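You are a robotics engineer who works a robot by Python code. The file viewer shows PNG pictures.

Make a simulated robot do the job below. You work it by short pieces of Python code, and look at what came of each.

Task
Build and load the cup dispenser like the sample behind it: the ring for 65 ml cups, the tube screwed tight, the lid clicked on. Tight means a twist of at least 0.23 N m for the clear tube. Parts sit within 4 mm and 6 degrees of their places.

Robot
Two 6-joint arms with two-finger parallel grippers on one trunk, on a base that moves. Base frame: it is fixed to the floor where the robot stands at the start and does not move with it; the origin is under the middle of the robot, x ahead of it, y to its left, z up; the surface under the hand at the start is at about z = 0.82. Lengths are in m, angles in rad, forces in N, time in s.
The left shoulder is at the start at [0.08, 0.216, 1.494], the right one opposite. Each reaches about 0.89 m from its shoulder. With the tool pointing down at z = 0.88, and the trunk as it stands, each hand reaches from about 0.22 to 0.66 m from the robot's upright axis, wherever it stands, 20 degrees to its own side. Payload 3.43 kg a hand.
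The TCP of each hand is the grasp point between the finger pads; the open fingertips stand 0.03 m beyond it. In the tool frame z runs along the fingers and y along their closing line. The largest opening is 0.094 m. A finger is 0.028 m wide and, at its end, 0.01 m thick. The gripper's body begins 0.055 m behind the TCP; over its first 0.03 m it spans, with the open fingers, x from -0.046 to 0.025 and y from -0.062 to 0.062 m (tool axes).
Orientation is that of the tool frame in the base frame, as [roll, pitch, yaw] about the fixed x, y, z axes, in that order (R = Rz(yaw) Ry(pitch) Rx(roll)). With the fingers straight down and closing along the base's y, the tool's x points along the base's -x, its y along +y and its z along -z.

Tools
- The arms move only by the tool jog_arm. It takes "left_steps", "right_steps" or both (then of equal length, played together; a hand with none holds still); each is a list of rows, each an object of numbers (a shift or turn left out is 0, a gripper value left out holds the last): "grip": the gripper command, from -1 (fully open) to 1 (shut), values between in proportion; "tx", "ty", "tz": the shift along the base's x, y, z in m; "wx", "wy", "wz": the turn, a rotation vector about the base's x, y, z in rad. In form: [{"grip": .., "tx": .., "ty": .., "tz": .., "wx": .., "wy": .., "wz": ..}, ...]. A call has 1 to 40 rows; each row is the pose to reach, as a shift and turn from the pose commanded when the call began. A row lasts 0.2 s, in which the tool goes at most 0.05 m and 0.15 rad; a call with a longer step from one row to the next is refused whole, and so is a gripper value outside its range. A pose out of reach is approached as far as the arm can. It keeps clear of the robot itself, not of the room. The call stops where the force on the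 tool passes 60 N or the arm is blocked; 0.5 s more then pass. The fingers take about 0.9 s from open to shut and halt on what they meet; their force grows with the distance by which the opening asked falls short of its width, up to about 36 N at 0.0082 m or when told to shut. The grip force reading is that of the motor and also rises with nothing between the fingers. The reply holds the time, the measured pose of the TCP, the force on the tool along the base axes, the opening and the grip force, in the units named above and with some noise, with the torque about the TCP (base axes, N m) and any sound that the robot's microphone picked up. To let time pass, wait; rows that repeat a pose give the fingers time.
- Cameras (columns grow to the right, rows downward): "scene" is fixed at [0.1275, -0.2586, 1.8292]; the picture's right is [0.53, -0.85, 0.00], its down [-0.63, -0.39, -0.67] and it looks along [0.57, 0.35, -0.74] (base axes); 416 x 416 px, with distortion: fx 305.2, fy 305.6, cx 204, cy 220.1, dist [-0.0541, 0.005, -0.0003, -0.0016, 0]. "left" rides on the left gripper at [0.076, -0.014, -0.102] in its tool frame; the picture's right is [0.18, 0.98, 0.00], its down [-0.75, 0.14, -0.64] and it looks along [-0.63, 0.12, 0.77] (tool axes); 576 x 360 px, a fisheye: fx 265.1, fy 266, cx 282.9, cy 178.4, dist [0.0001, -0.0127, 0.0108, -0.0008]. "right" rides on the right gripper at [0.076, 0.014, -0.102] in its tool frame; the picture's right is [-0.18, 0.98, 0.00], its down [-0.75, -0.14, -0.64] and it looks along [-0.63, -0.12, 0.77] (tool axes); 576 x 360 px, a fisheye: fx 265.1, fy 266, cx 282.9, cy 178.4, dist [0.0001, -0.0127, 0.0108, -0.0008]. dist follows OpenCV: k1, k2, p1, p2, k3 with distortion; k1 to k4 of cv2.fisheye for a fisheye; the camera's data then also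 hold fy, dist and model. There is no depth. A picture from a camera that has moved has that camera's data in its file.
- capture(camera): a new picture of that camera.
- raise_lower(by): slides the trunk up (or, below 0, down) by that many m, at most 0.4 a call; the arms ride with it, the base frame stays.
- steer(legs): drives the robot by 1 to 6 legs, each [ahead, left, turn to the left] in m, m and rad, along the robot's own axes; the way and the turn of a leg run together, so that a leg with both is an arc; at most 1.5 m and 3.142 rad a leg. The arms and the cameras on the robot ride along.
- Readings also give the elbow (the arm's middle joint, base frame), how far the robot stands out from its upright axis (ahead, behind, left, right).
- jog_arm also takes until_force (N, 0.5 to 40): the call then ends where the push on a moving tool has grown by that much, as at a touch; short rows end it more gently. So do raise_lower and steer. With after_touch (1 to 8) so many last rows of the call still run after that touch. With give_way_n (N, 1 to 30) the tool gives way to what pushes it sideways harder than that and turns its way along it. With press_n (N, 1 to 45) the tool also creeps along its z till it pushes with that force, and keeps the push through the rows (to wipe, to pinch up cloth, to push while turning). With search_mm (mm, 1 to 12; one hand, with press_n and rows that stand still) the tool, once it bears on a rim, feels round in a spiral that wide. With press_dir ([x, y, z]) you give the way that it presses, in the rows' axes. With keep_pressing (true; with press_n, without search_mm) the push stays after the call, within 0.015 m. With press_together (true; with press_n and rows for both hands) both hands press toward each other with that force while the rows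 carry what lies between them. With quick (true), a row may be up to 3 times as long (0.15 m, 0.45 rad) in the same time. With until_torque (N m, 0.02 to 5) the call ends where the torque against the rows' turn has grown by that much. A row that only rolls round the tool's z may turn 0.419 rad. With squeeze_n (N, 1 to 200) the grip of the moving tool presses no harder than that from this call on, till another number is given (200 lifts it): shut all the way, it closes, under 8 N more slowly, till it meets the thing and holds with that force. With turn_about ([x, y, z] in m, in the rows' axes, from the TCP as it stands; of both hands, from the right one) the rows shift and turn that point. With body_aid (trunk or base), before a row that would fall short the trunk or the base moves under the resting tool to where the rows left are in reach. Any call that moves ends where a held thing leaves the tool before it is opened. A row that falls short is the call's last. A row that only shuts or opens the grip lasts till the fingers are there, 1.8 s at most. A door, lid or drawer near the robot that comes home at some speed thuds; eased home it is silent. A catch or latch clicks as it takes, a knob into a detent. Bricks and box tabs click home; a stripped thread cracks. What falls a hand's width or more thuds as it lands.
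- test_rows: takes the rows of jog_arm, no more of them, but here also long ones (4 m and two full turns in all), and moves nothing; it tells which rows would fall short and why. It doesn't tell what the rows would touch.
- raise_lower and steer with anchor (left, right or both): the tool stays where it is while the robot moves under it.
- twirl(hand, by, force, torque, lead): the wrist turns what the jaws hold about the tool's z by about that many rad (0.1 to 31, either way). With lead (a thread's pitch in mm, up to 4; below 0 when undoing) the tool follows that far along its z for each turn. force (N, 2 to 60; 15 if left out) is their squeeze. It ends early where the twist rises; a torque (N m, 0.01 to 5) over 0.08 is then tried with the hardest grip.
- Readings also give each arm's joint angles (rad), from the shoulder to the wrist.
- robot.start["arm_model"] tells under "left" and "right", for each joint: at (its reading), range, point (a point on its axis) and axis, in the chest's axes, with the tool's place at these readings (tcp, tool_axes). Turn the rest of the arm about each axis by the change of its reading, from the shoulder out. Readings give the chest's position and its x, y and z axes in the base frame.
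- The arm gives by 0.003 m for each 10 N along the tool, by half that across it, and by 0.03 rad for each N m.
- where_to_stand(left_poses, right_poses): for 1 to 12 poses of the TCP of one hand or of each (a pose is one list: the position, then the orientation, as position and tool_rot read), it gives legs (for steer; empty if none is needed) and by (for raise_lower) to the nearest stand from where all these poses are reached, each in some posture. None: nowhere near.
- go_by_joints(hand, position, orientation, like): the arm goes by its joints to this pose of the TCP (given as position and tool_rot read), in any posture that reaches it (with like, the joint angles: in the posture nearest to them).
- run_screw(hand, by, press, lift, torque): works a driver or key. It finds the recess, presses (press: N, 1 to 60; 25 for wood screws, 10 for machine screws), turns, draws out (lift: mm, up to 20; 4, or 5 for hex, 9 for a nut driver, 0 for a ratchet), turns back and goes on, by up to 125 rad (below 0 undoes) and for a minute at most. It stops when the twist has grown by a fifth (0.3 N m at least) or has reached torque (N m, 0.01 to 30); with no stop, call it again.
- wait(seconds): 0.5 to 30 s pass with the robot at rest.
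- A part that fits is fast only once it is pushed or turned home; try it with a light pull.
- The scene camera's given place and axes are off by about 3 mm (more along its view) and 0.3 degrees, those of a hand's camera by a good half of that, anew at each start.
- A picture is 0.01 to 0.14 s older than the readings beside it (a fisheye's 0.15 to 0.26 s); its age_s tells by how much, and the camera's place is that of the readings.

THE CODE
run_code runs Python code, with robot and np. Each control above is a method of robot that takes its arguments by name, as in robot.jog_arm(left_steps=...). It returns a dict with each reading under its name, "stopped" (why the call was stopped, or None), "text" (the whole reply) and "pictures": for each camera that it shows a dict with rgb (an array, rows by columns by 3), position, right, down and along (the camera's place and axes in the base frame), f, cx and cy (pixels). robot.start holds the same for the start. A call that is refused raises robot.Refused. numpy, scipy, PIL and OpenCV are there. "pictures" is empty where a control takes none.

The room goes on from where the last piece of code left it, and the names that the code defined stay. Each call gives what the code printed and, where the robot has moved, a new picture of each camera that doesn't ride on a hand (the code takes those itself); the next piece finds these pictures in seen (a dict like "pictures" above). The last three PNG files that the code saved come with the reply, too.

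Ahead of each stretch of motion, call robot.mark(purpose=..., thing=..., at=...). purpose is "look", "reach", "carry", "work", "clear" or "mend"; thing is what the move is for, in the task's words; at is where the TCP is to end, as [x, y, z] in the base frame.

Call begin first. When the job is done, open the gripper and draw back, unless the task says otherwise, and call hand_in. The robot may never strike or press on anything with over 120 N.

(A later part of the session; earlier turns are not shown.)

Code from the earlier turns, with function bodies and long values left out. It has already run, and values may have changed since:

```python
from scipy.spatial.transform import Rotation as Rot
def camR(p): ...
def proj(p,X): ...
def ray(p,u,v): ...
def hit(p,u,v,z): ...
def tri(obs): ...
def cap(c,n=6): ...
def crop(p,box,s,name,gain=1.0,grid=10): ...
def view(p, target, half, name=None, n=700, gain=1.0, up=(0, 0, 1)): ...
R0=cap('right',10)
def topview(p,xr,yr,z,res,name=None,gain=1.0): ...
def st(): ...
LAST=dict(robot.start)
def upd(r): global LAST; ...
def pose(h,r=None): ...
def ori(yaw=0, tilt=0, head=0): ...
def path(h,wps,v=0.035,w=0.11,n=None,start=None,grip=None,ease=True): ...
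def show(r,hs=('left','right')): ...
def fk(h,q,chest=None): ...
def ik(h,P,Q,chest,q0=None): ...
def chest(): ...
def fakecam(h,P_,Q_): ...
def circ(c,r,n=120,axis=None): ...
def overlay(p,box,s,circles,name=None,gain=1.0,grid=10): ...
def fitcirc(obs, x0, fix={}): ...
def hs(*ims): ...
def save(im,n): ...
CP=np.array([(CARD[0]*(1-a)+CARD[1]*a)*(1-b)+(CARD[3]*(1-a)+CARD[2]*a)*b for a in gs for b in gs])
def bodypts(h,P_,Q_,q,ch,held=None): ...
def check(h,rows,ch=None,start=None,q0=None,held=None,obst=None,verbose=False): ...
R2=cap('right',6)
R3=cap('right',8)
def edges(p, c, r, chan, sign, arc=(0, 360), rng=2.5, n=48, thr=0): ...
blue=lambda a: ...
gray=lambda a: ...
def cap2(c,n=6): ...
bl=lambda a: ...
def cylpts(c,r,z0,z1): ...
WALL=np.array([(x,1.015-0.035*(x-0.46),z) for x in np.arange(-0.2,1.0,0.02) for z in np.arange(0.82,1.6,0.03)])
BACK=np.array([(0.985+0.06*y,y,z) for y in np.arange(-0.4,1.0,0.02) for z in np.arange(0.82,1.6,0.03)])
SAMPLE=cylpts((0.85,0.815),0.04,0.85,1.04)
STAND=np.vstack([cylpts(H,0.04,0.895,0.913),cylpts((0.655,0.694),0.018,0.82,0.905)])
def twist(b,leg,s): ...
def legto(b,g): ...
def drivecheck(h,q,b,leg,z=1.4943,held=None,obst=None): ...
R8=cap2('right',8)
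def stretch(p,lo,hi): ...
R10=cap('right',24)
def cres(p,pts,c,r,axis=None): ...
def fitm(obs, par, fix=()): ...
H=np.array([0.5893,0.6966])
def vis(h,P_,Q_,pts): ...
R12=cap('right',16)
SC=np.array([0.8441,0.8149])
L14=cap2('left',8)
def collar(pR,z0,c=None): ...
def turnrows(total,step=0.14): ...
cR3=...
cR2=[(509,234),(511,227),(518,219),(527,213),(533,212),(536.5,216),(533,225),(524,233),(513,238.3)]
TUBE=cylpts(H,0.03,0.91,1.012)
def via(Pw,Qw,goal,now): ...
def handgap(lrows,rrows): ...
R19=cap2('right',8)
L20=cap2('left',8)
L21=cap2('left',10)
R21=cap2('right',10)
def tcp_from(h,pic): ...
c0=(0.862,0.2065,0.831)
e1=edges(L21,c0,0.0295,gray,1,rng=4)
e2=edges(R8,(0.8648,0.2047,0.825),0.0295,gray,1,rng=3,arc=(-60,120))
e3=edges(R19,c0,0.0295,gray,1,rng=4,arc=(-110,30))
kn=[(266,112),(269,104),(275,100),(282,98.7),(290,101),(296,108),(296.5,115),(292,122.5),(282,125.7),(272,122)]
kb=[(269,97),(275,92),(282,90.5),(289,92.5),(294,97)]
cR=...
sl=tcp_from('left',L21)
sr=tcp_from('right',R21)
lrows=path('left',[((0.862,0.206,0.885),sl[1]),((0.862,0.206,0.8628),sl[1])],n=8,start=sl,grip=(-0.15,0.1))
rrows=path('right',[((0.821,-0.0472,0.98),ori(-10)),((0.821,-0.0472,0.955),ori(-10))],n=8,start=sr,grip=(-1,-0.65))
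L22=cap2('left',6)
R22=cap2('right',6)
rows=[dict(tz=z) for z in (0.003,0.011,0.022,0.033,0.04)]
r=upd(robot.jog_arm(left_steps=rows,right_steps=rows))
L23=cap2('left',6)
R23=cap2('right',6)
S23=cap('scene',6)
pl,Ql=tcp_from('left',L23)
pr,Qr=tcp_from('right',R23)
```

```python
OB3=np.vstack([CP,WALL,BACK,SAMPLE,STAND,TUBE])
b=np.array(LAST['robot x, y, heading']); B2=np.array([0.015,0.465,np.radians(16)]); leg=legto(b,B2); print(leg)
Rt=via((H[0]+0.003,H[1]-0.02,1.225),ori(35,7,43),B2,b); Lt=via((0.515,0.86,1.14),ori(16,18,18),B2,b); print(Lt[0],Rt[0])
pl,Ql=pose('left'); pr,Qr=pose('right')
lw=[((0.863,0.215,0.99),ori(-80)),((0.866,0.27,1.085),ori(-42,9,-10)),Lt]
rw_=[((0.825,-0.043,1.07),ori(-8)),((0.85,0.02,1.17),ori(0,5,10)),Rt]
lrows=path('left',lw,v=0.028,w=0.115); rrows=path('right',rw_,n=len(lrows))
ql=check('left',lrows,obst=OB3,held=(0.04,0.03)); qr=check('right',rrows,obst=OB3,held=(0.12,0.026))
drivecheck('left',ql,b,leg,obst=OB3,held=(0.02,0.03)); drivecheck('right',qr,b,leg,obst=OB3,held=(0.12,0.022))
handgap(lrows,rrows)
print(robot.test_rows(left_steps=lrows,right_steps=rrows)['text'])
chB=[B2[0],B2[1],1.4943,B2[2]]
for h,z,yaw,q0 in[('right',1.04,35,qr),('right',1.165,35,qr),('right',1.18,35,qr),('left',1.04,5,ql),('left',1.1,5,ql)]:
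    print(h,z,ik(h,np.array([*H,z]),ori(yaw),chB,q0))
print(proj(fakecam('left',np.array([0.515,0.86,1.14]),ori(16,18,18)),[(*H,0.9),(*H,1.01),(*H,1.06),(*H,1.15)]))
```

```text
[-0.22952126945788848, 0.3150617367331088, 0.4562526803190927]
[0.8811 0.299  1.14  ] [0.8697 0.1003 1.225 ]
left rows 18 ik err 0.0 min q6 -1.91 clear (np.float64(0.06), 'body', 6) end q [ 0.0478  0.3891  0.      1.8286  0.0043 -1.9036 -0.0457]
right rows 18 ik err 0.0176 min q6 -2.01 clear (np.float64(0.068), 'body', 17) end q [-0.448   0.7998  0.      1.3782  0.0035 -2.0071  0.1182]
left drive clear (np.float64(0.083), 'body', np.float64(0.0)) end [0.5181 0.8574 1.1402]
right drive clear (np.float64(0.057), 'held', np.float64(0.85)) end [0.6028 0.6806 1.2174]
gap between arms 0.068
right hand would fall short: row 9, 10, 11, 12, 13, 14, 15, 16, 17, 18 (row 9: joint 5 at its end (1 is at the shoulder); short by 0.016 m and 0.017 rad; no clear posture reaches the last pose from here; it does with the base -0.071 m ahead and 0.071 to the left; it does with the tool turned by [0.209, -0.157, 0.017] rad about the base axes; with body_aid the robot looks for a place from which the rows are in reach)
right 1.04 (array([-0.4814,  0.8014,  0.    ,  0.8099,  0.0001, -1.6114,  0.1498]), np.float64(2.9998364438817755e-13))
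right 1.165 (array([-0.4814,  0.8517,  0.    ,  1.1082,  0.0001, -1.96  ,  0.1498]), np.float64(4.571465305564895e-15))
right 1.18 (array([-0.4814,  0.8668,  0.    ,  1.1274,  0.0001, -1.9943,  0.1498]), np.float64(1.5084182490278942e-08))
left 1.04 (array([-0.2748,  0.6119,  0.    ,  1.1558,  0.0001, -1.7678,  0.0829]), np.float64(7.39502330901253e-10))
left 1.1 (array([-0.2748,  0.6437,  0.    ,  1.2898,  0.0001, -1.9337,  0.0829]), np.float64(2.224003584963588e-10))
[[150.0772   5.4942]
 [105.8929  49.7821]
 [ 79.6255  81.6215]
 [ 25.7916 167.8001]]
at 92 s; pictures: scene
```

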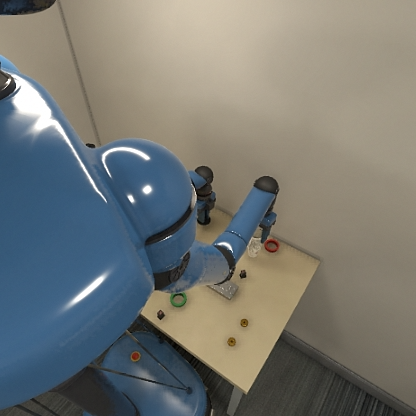

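```python
Rt=via((H[0]-0.005,H[1]-0.025,1.225),ori(35,17,43),B2,b); Lt=via((0.515,0.86,1.135),ori(16,16,18),B2,b)
lw=[((0.863,0.215,0.99),ori(-80)),((0.866,0.27,1.085),ori(-42,9,-10)),Lt]
rw_=[((0.825,-0.043,1.06),ori(-8,2,0)),((0.848,0.02,1.16),ori(0,12,10)),Rt]
lrows=path('left',lw,v=0.028,w=0.115); rrows=path('right',rw_,n=len(lrows))
ql=check('left',lrows,obst=OB3,held=(0.04,0.03)); qr=check('right',rrows,obst=OB3,held=(0.12,0.026))
drivecheck('left',ql,b,leg,obst=OB3,held=(0.02,0.03)); drivecheck('right',qr,b,leg,obst=OB3,held=(0.12,0.022))
handgap(lrows,rrows)
t=robot.test_rows(left_steps=lrows,right_steps=rrows)['text']; print(t)
if 'every row' in t:
    r=upd(robot.jog_arm(left_steps=lrows,right_steps=rrows)); show(r)
    L24=cap2('left',4); R24=cap2('right',4)
    crop(L24,(0,0,576,360),2,'a.png',1.1,grid=20); crop(R24,(0,0,576,360),2,'b.png',1.1,grid=20)
```

```text
left rows 18 ik err 0.0 min q6 -1.92 clear (np.float64(0.06), 'body', 6) end q [ 0.0476  0.4014  0.      1.798   0.0038 -1.9203 -0.0458]
right rows 18 ik err 0.0 min q6 -1.99 clear (np.float64(0.072), 'held', 17) end q [-0.4495  0.6942  0.      1.5964  0.0071 -1.994   0.1218]
left drive clear (np.float64(0.079), 'held', np.float64(0.75)) end [0.5181 0.8574 1.1352]
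right drive clear (np.float64(0.062), 'held', np.float64(0.85)) end [0.5874 0.669  1.2252]
gap between arms 0.07
every row is in reach
t 96.2 stopped: None
left [0.8809, 0.2993, 1.1349] [3.134, 0.277, 2.967] F [0.1, 0.5, -0.8] T [0.03, -0.02, 0.01] open 0.0185 gf 9.5 q [0.049, 0.401, 0.0, 1.805, 0.005, -1.927, -0.044]
right [0.8598, 0.0983, 1.225] [3.091, 0.29, -2.997] F [0.1, -0.1, -0.3] T [0.01, 0.02, -0.03] open 0.0513 gf 9.8 q [-0.447, 0.696, 0.0, 1.599, 0.014, -2.002, 0.127]
base [0.2582, 0.1647, -0.177] chest [0.2585, 0.1674, 1.4941]
["left joints allow a turn about the tool's z of: [2.967, -2.967]", "right joints allow a turn about the tool's z of: [2.793, -3.142]", 'stops so far: 1, the hardest at 62 N']
at 96 s; pictures: scene, a.png, b.png
```

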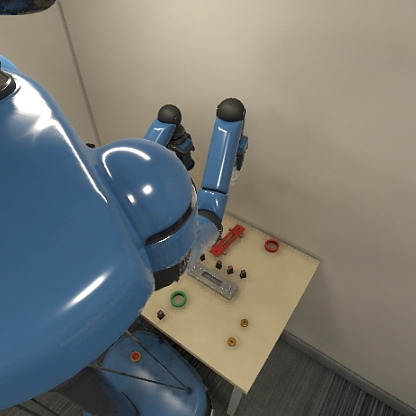

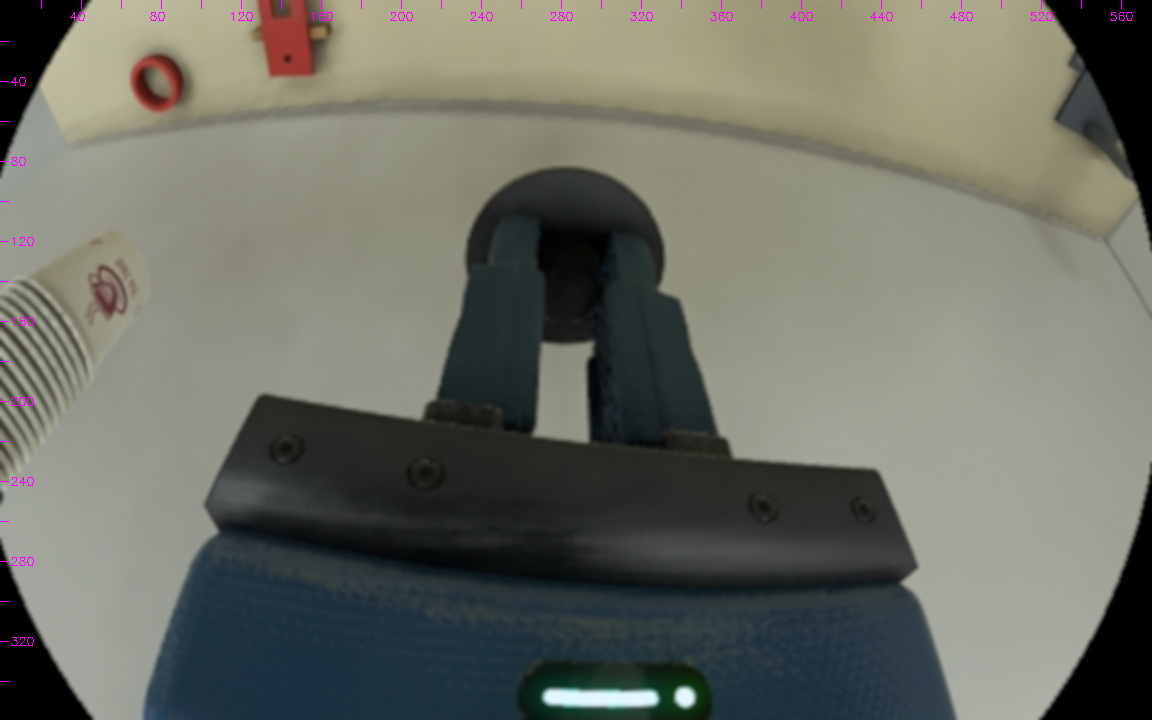

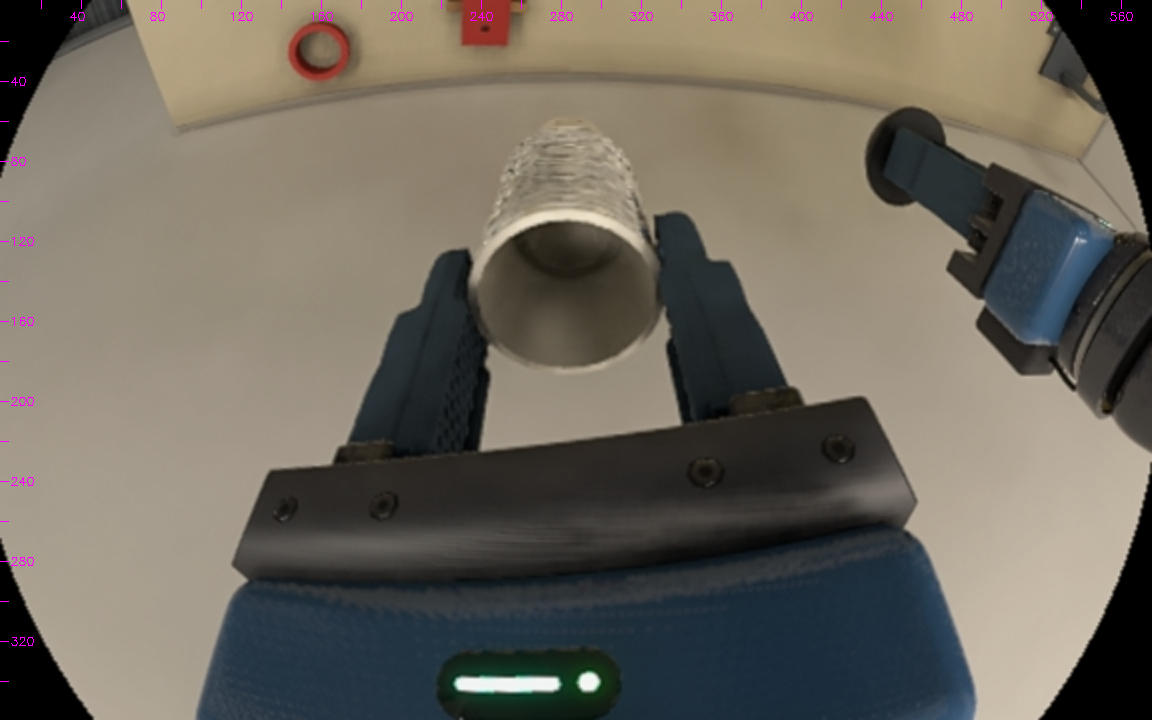

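```python
r=upd(robot.steer(legs=[leg])); show(r)
rrows=path('right',[((H[0]-0.001,H[1]-0.006,1.185),ori(35,6,43)),((H[0],H[1],1.168),ori(35))],n=8)
check('right',rrows,obst=np.vstack([CP,TUBE]),held=(0.12,0.017))
t=robot.test_rows(right_steps=rrows)['text']; print(t)
if 'every row' in t:
    r=upd(robot.jog_arm(right_steps=rrows)); show(r)
L25=cap2('left',12); R25=cap2('right',12)
pr,Qr=tcp_from('right',R25); print(pr,Qr.apply([0,0,1]))
cs=[((*H,1.011),0.0295),(pr+Qr.apply([0,0,.137]),0.018),(pr+Qr.apply([0,0,.015]),0.026)]
overlay(L25,(0,0,190,220),5,cs,'a.png',1.1,grid=10); overlay(R25,(215,20,355,200),6,cs,'b.png',1.1,grid=10)
view(L25,(*H,1.05),0.11,'c.png',n=900)
```

```text
t 99.4 stopped: None
left [0.5193, 0.8576, 1.1348] [3.13, 0.275, -2.863] F [0.4, 0.2, -1.4] T [0.03, 0.0, -0.02] open 0.0185 gf 9.2 q [0.049, 0.401, 0.0, 1.803, 0.005, -1.925, -0.045]
right [0.5892, 0.6684, 1.2242] [3.094, 0.29, -2.544] F [0.7, 0.1, 0.1] T [0.01, 0.03, 0.02] open 0.0513 gf 9.8 q [-0.449, 0.695, 0.0, 1.6, 0.009, -2.0, 0.126]
base [0.017, 0.4673, 0.276] chest [0.0194, 0.4661, 1.4949]
['stops so far: 1, the hardest at 62 N']
right rows 8 ik err 0.0 min q6 -1.99 clear (np.float64(0.03), 'held', 7) end q [-0.4882  0.8433  0.      1.1326  0.0001 -1.976   0.1534]
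every row is in reach
t 101.3 stopped: None
left [0.5178, 0.8591, 1.1345] [3.131, 0.276, -2.863] F [-0.2, -0.1, -0.5] T [0.02, 0.02, 0.02] open 0.0185 gf 8.8 q [0.049, 0.401, 0.0, 1.803, 0.005, -1.925, -0.045]
right [0.5868, 0.6984, 1.169] [-3.139, 0.005, -2.529] F [-0.3, 0.3, -0.6] T [-0.02, -0.01, 0.0] open 0.0513 gf 10.0 q [-0.487, 0.845, 0.0, 1.14, -0.002, -1.981, 0.152]
base [0.0168, 0.4675, 0.276] chest [0.0162, 0.4668, 1.4942]
["right joints allow a turn about the tool's z of: [2.793, -3.142]", 'stops so far: 1, the hardest at 62 N']
[0.5875 0.698  1.1687] [ 0.0052  0.0005 -1.    ]
at 101 s; pictures: scene, a.png, b.png, c.png
```

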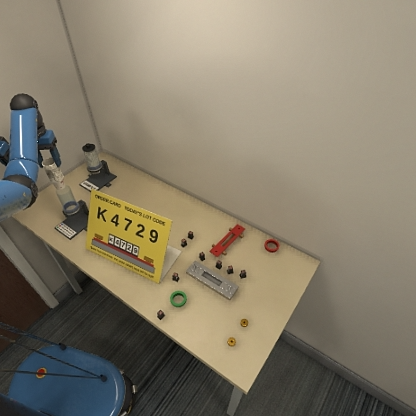

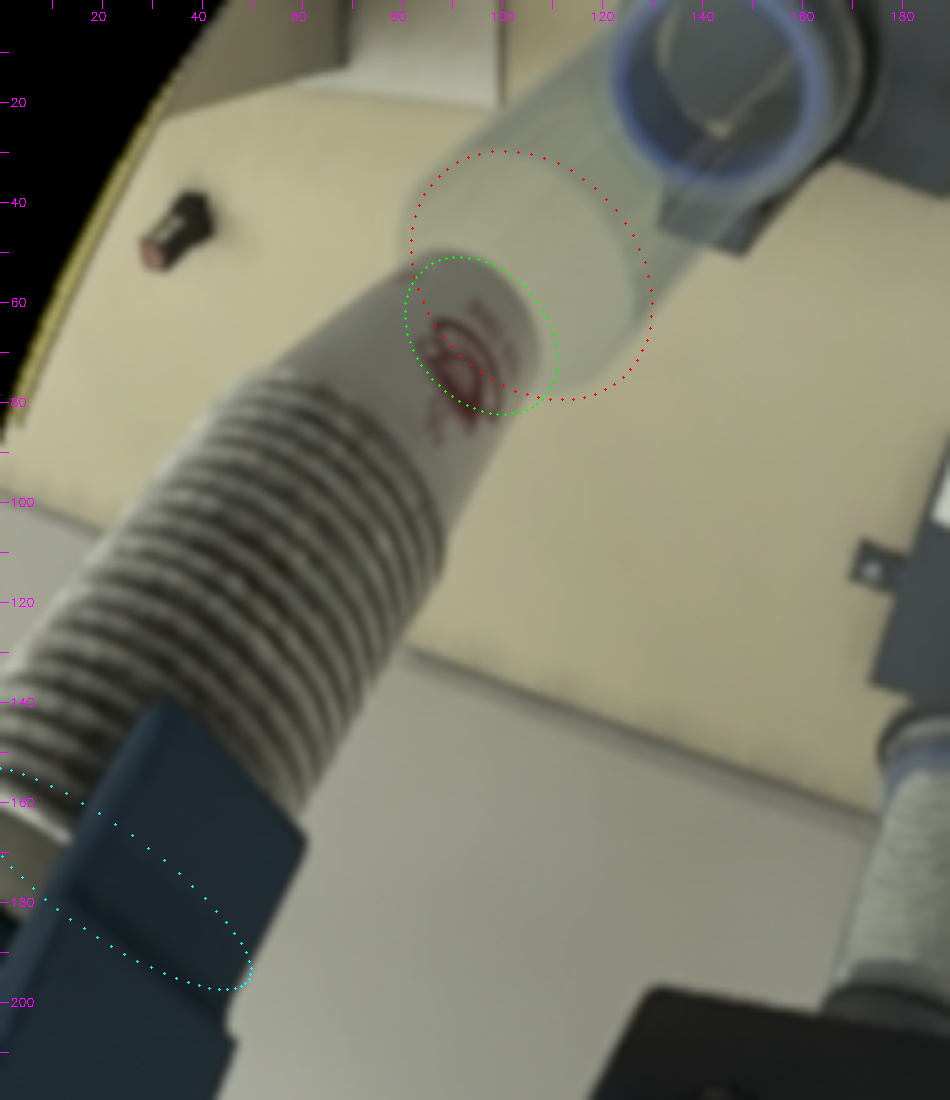

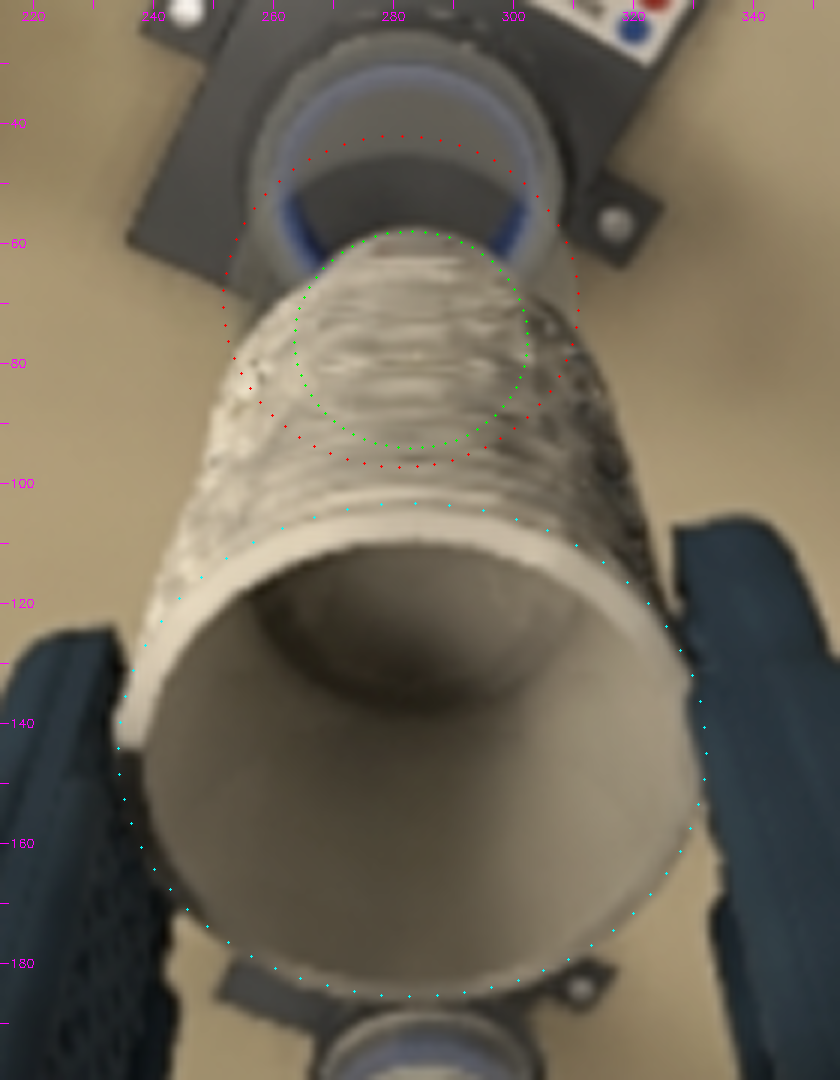

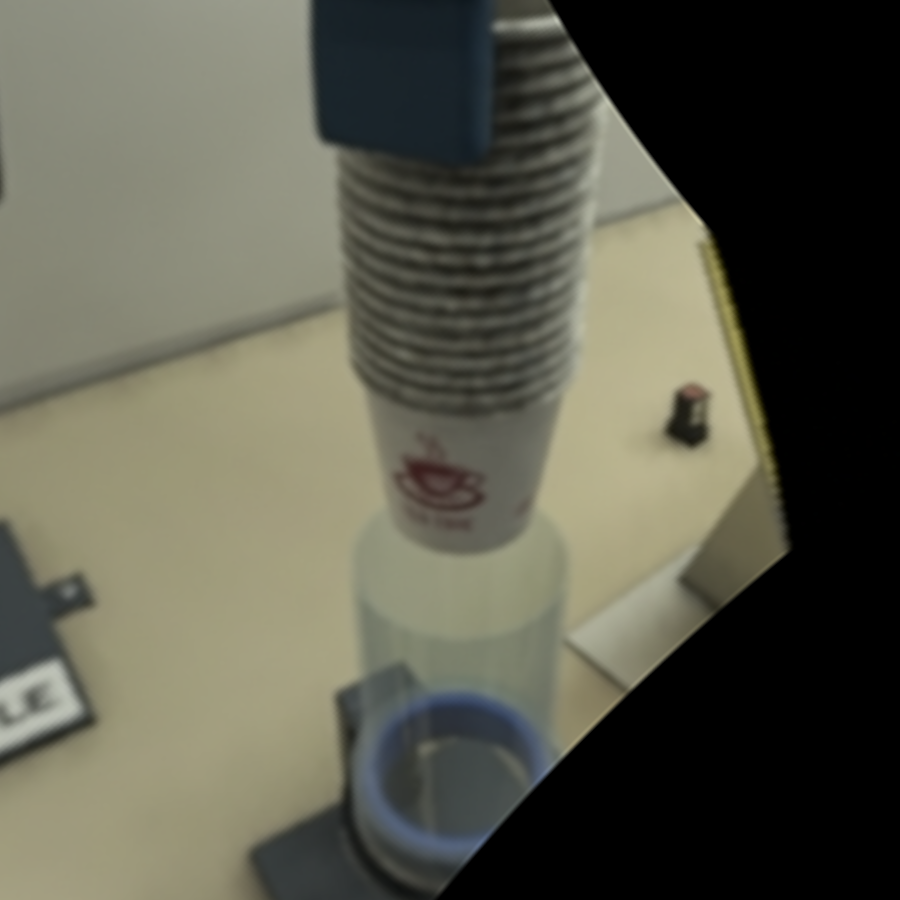

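```python
d=np.array([0.0014,-0.0011,0])
Qn=Rot.from_rotvec([0,0.004,0])*Qr
rrows=path('right',[(pr+d+[0.0005,0,-0.03],Qn),(np.r_[(pr+d)[:2]+[0.0005,0],1.044],Qn)],n=24,start=(pr,Qr))
robot.mark(purpose='carry',thing='stack of cups',at=[H[0],H[1],1.044])
r=upd(robot.jog_arm(right_steps=rrows,until_force=3)); show(r,['right'])
L26=cap2('left',8); R26=cap2('right',8)
pr,Qr=tcp_from('right',R26); print(pr,Qr.apply([0,0,1]))
overlay(R26,(205,40,365,200),6,[((*H,1.011),0.0295)],'b.png',1.1,grid=10)
view(L26,(*H,1.0),0.09,'c.png',n=800)
```

```text
t 107.5 stopped: stopped in row 24 (right hand): the force on the tool changed by as much as was asked; the commanded pose now lies on the row's line, as far along as the tool got
right [0.5881, 0.6963, 1.0465] [3.141, -0.006, -2.529] F [0.2, 0.6, 1.7] T [0.03, 0.02, -0.01] open 0.0513 gf 9.7 q [-0.483, 0.792, 0.0, 0.848, 0.002, -1.646, 0.147]
base [0.0168, 0.4675, 0.276] chest [0.0157, 0.4665, 1.4942]
["right joints allow a turn about the tool's z of: [2.793, -3.142]", 'stops so far: 1, the hardest at 62 N', "stopped in row 24 (right hand): the force on the tool changed by as much as was asked; the commanded pose now lies on the row's line, as far along as the tool got"]
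[0.5886 0.6962 1.0468] [-0.0024 -0.0016 -1.    ]
at 108 s; pictures: scene, b.png, c.png
```

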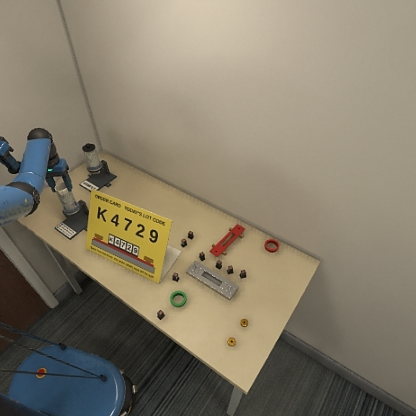

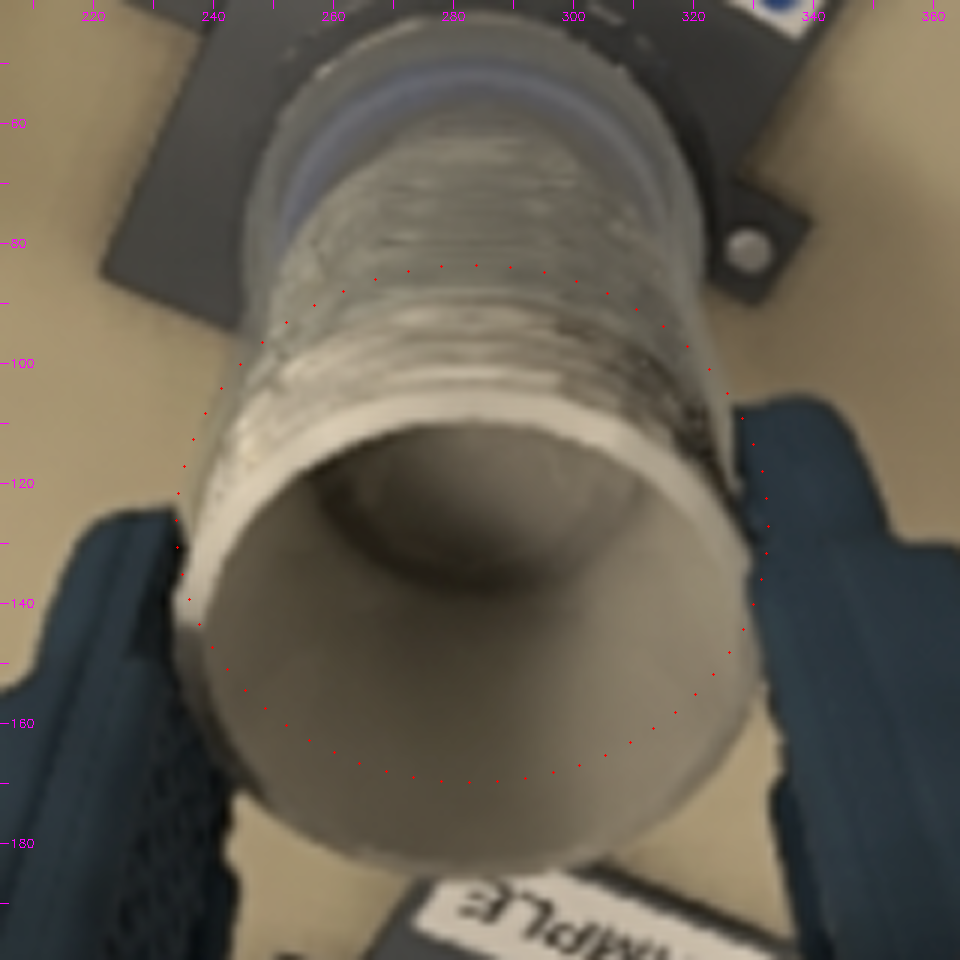

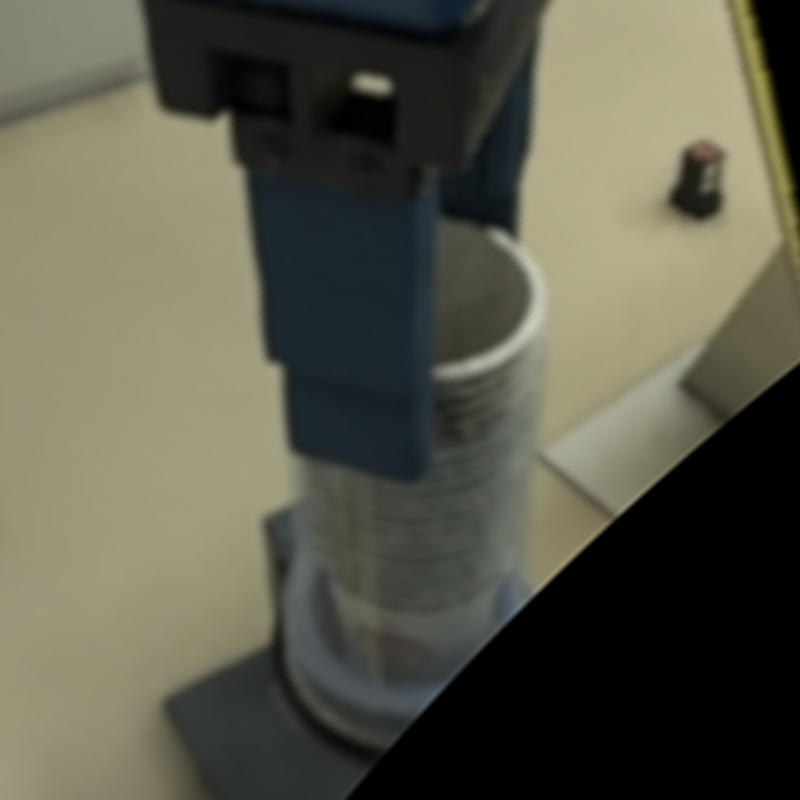

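```python
pr,Qr=pose('right')
Pk=np.array([0.47,0.50,1.04]); Qk=ori(-12,22,30)
print(vis('right',Pk,Qk,np.vstack([circ((*H,0.87),0.03,8),circ((*H,0.9),0.04,8),circ((*H,1.05),0.03,8)])))
r2=path('right',[(pr+[0,0,0.028],Qr),((0.50,0.625,1.08),ori(18,12,35)),(Pk,Qk)],v=0.028,w=0.09,grip=(-0.5,-1))
check('right',r2,obst=CP)
robot.mark(purpose='clear',thing='stack of cups',at=list(Pk))
r=upd(robot.jog_arm(right_steps=[dict(tz=0.001,grip=-0.5)]*3+r2,squeeze_n=200)); show(r)
L27=cap2('left',10); R27=cap2('right',12)
save(hs(view(R27,(*H,0.95),0.1,n=800,gain=1.2),view(R27,(*SC,0.95),0.1,n=800,gain=1.2)),'a.png')
view(L27,(*H,0.98),0.07,'c.png',n=700)
```

```text
26.016706
right rows 15 ik err 0.0 min q6 -1.86 clear (np.float64(0.062), 'finger', 3) end q [-0.3461 -0.0832  0.      2.0876 -0.0368 -1.6222  0.8226]
t 111.9 stopped: None
left [0.5176, 0.8589, 1.1347] [3.131, 0.276, -2.863] F [0.0, -1.0, 0.1] T [-0.01, -0.01, 0.02] open 0.0185 gf 9.1 q [0.049, 0.401, 0.0, 1.803, 0.005, -1.925, -0.045]
right [0.4699, 0.4986, 1.0397] [2.873, 0.285, 2.893] F [-0.1, 0.3, 0.1] T [0.01, -0.01, 0.0] open 0.0938 gf 0.1 q [-0.34, -0.089, 0.0, 2.093, -0.035, -1.618, 0.819]
base [0.0168, 0.4675, 0.276] chest [0.0159, 0.4665, 1.4943]
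["right joints allow a turn about the tool's z of: [2.094, -3.84]", 'stops so far: 1, the hardest at 62 N']
at 112 s; pictures: scene, a.png, c.png
```

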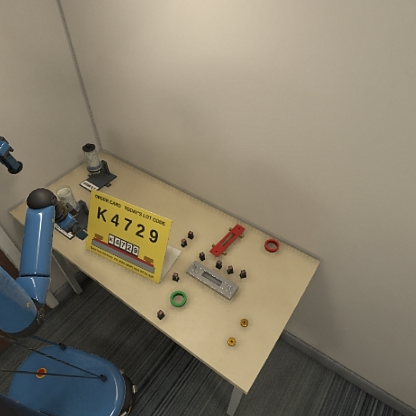

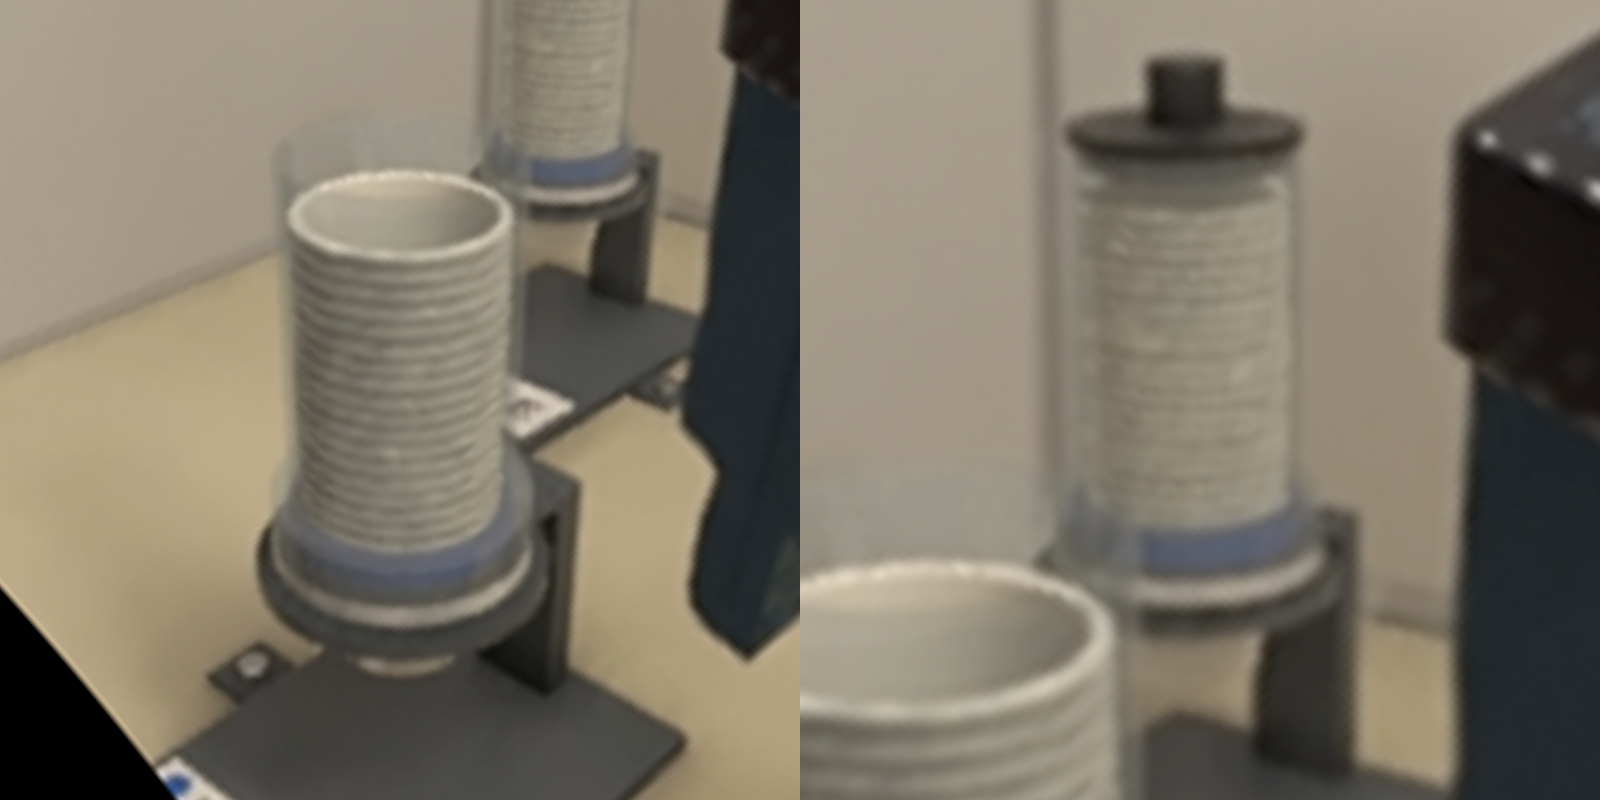

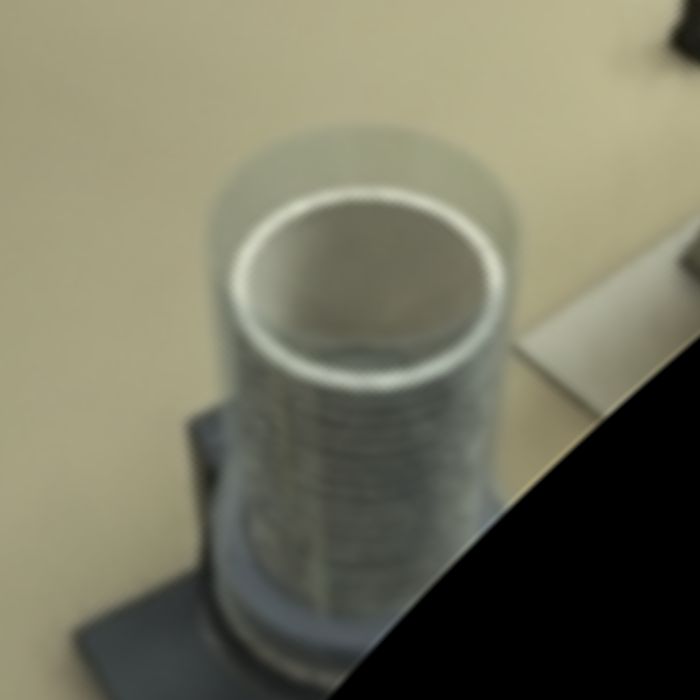

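```python
lrows=path('left',[((0.577,0.725,1.095),ori(8,3,10)),((H[0]-0.0005,H[1],1.072),ori(5))],v=0.024,w=0.07)
check('left',lrows,obst=np.vstack([CP,WALL]))
robot.mark(purpose='carry',thing='lid',at=[H[0],H[1],1.05])
r=upd(robot.jog_arm(left_steps=lrows)); show(r)
L28=cap2('left',12); R28=cap2('right',12)
pl,Ql=tcp_from('left',L28); print(pl,Ql.apply([0,0,1]))
cs=[((*H,1.014),0.0295),(pl+Ql.apply([0,0,.0325]),0.0295),((*H,1.0),0.0258)]
overlay(L28,(220,40,350,185),7,cs,'a.png',1.4,grid=10)
view(R28,(*H,1.025),0.05,'b.png',n=1000,gain=1.2)
```

```text
left rows 11 ik err 0.0 min q6 -1.96 clear (np.float64(0.067), 'finger', 10) end q [-0.2742  0.6184  0.      1.2453  0.0001 -1.8638  0.0855]
t 114.5 stopped: None
left [0.5881, 0.6974, 1.0714] [-3.139, 0.001, -3.055] F [0.4, 0.8, -0.2] T [0.0, 0.0, -0.01] open 0.0185 gf 9.4 q [-0.276, 0.616, 0.0, 1.255, 0.003, -1.871, 0.084]
right [0.4697, 0.4988, 1.0396] [2.874, 0.285, 2.894] F [-0.4, -0.4, -1.0] T [0.01, 0.02, 0.02] open 0.0938 gf 0.0 q [-0.342, -0.087, 0.0, 2.093, -0.035, -1.618, 0.819]
base [0.0168, 0.4675, 0.276] chest [0.0159, 0.4665, 1.4943]
["left joints allow a turn about the tool's z of: [2.967, -2.793]", 'stops so far: 1, the hardest at 62 N']
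[0.5878 0.6971 1.0741] [ 0.0017 -0.0021 -1.    ]
at 115 s; pictures: scene, a.png, b.png
```

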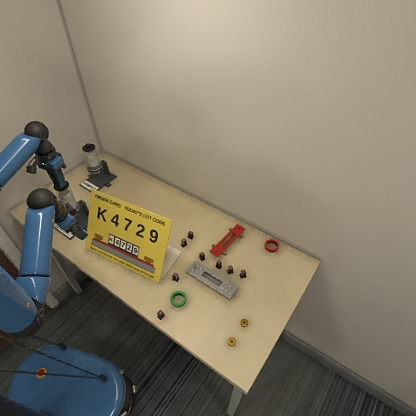

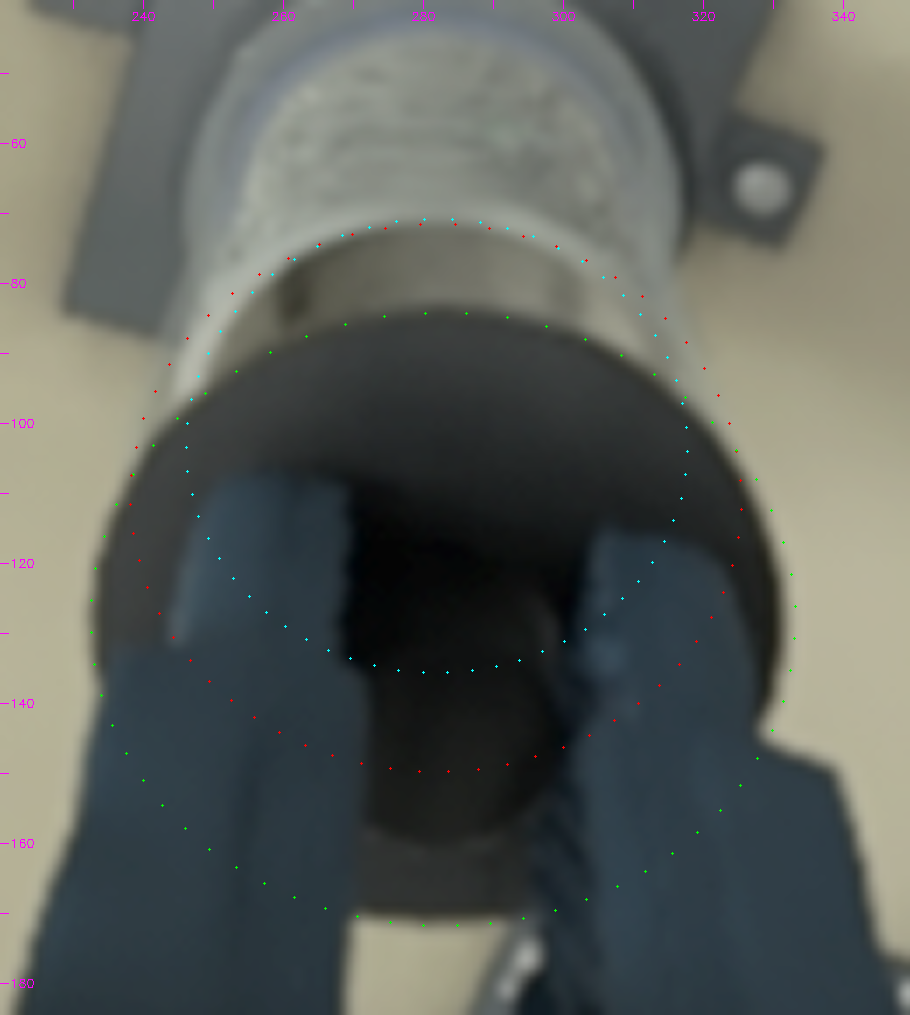

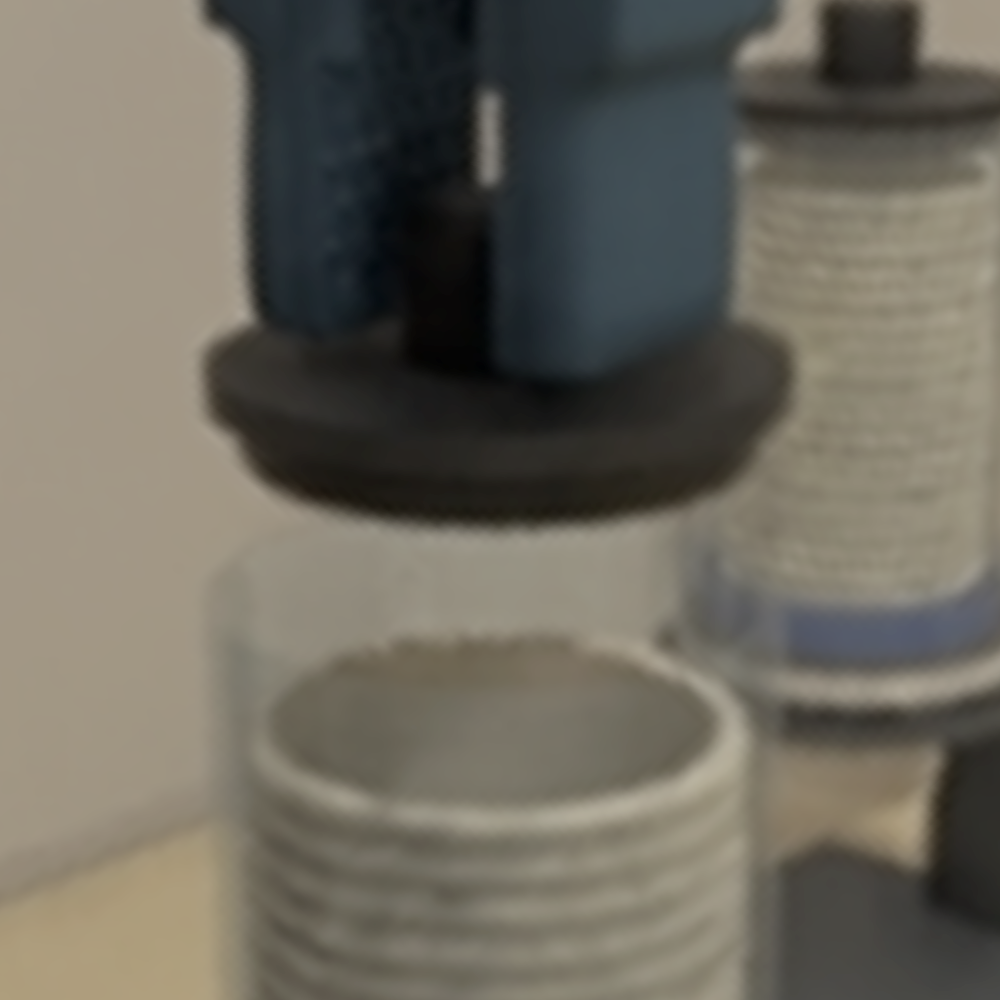

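```python
d=np.array([0.0002,-0.0005,0]); p,Q=pose('left')
lrows=path('left',[(p+d+[0,0,-0.008],Q),(p+d+[0,0,-0.028],Q)],n=8)
r=upd(robot.jog_arm(left_steps=lrows,until_force=3,squeeze_n=25)); show(r,['left'])
R29=cap2('right',10)
view(R29,(*H,1.025),0.05,'b.png',n=900,gain=1.2)
```

```text
t 116.2 stopped: stopped in row 6 (left hand): the force on the tool changed by as much as was asked; the commanded pose now lies on the row's line, as far along as the tool got
left [0.5884, 0.6961, 1.0581] [-3.139, 0.0, -3.055] F [-0.3, -0.3, -0.3] T [0.03, 0.0, 0.04] open 0.0184 gf 20.3 q [-0.276, 0.611, 0.0, 1.22, 0.003, -1.833, 0.086]
base [0.0168, 0.4675, 0.276] chest [0.0163, 0.4664, 1.4942]
["left joints allow a turn about the tool's z of: [2.967, -2.793]", 'stops so far: 1, the hardest at 62 N', "stopped in row 6 (left hand): the force on the tool changed by as much as was asked; the commanded pose now lies on the row's line, as far along as the tool got"]
at 116 s; pictures: scene, b.png
```

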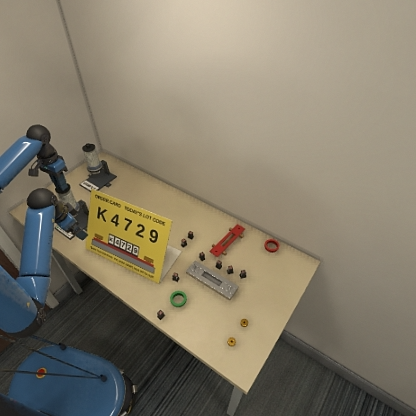

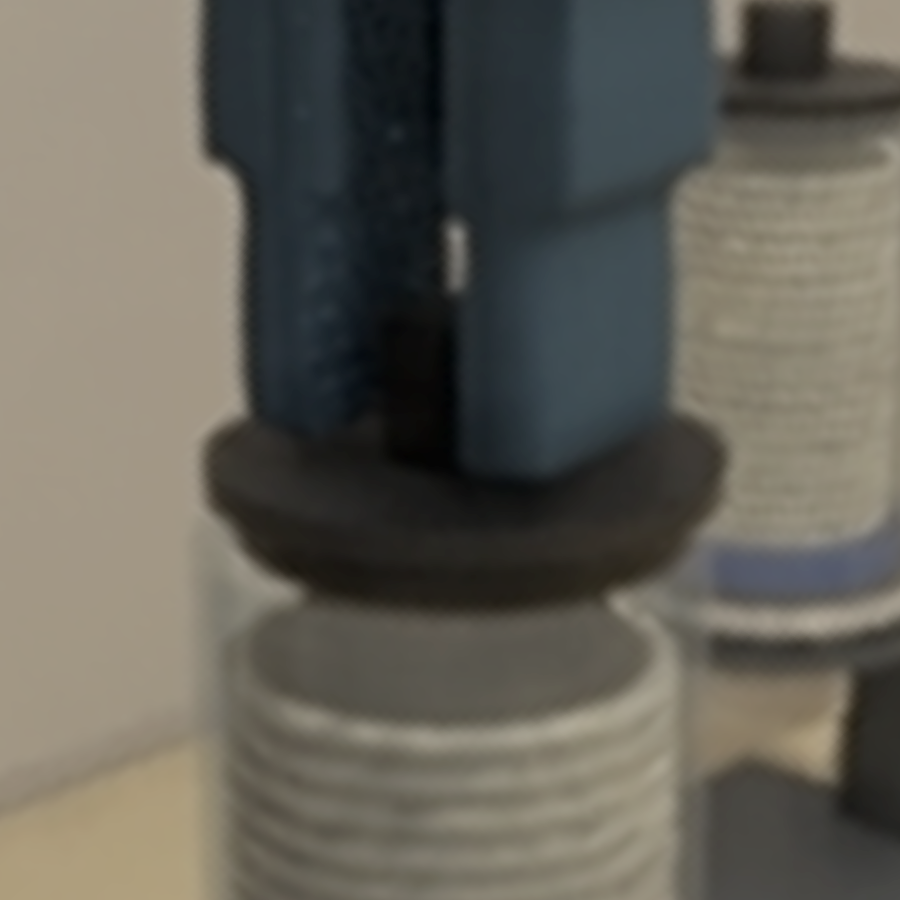

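```python
L29=cap2('left',12)
pl,Ql=tcp_from('left',L29); print(pl,Ql.apply([0,0,1]))
eLid=edges(L29,pl+Ql.apply([0,0,.0325]),0.0295,gray,1,arc=(100,270),rng=3,n=24)
eLid2=edges(L29,pl+Ql.apply([0,0,.0325]),0.0295,gray,1,arc=(-8,16),rng=3,n=4)
eR=edges(R29,(0.5905,0.695,1.0255),0.0295,gray,1,arc=(110,160),rng=4,n=8); eR2=edges(R29,(0.5905,0.695,1.0255),0.0295,gray,1,arc=(-55,-10),rng=4,n=8)
LL=fitm([(L29,eLid,'z','r'),(L29,eLid2,'z','r'),(R29,eR,'z','r'),(R29,eR2,'z','r')],dict(x=H[0],y=H[1],z=1.0255,r=.0295))
eC=edges(L29,(*H,1.0),0.0235,gray,1,arc=(140,230),rng=4,n=12)
eCR=edges(R29,(*H,1.0),0.0235,gray,1,arc=(150,320),rng=3,n=24)
CC=fitm([(L29,eC,'z','r'),(R29,eCR,'z','r')],dict(x=H[0],y=H[1],z=1.0,r=.0235))
cs=[((LL['x'],LL['y'],LL['z']),LL['r']),((LL['x'],LL['y'],0.924),0.0343),((LL['x'],LL['y'],1.0),0.0235)]
overlay(L29,(220,20,350,185),6,cs,'a.png',1.4,grid=10)
overlay(R29,(440,90,545,185),9,[cs[0],((LL['x'],LL['y'],1.014),0.0295),cs[2]],'b.png',1.2,grid=10)
```

```text
[0.5882 0.696  1.0599] [-0.0001 -0.0029 -1.    ]
{'x': 0.5898, 'y': 0.6956, 'z': 1.0245, 'r': 0.0299} rms 0.62
{'x': 0.5876, 'y': 0.6957, 'z': 1.0025, 'r': 0.0236} rms 0.37
at 116 s; pictures: a.png, b.png
```

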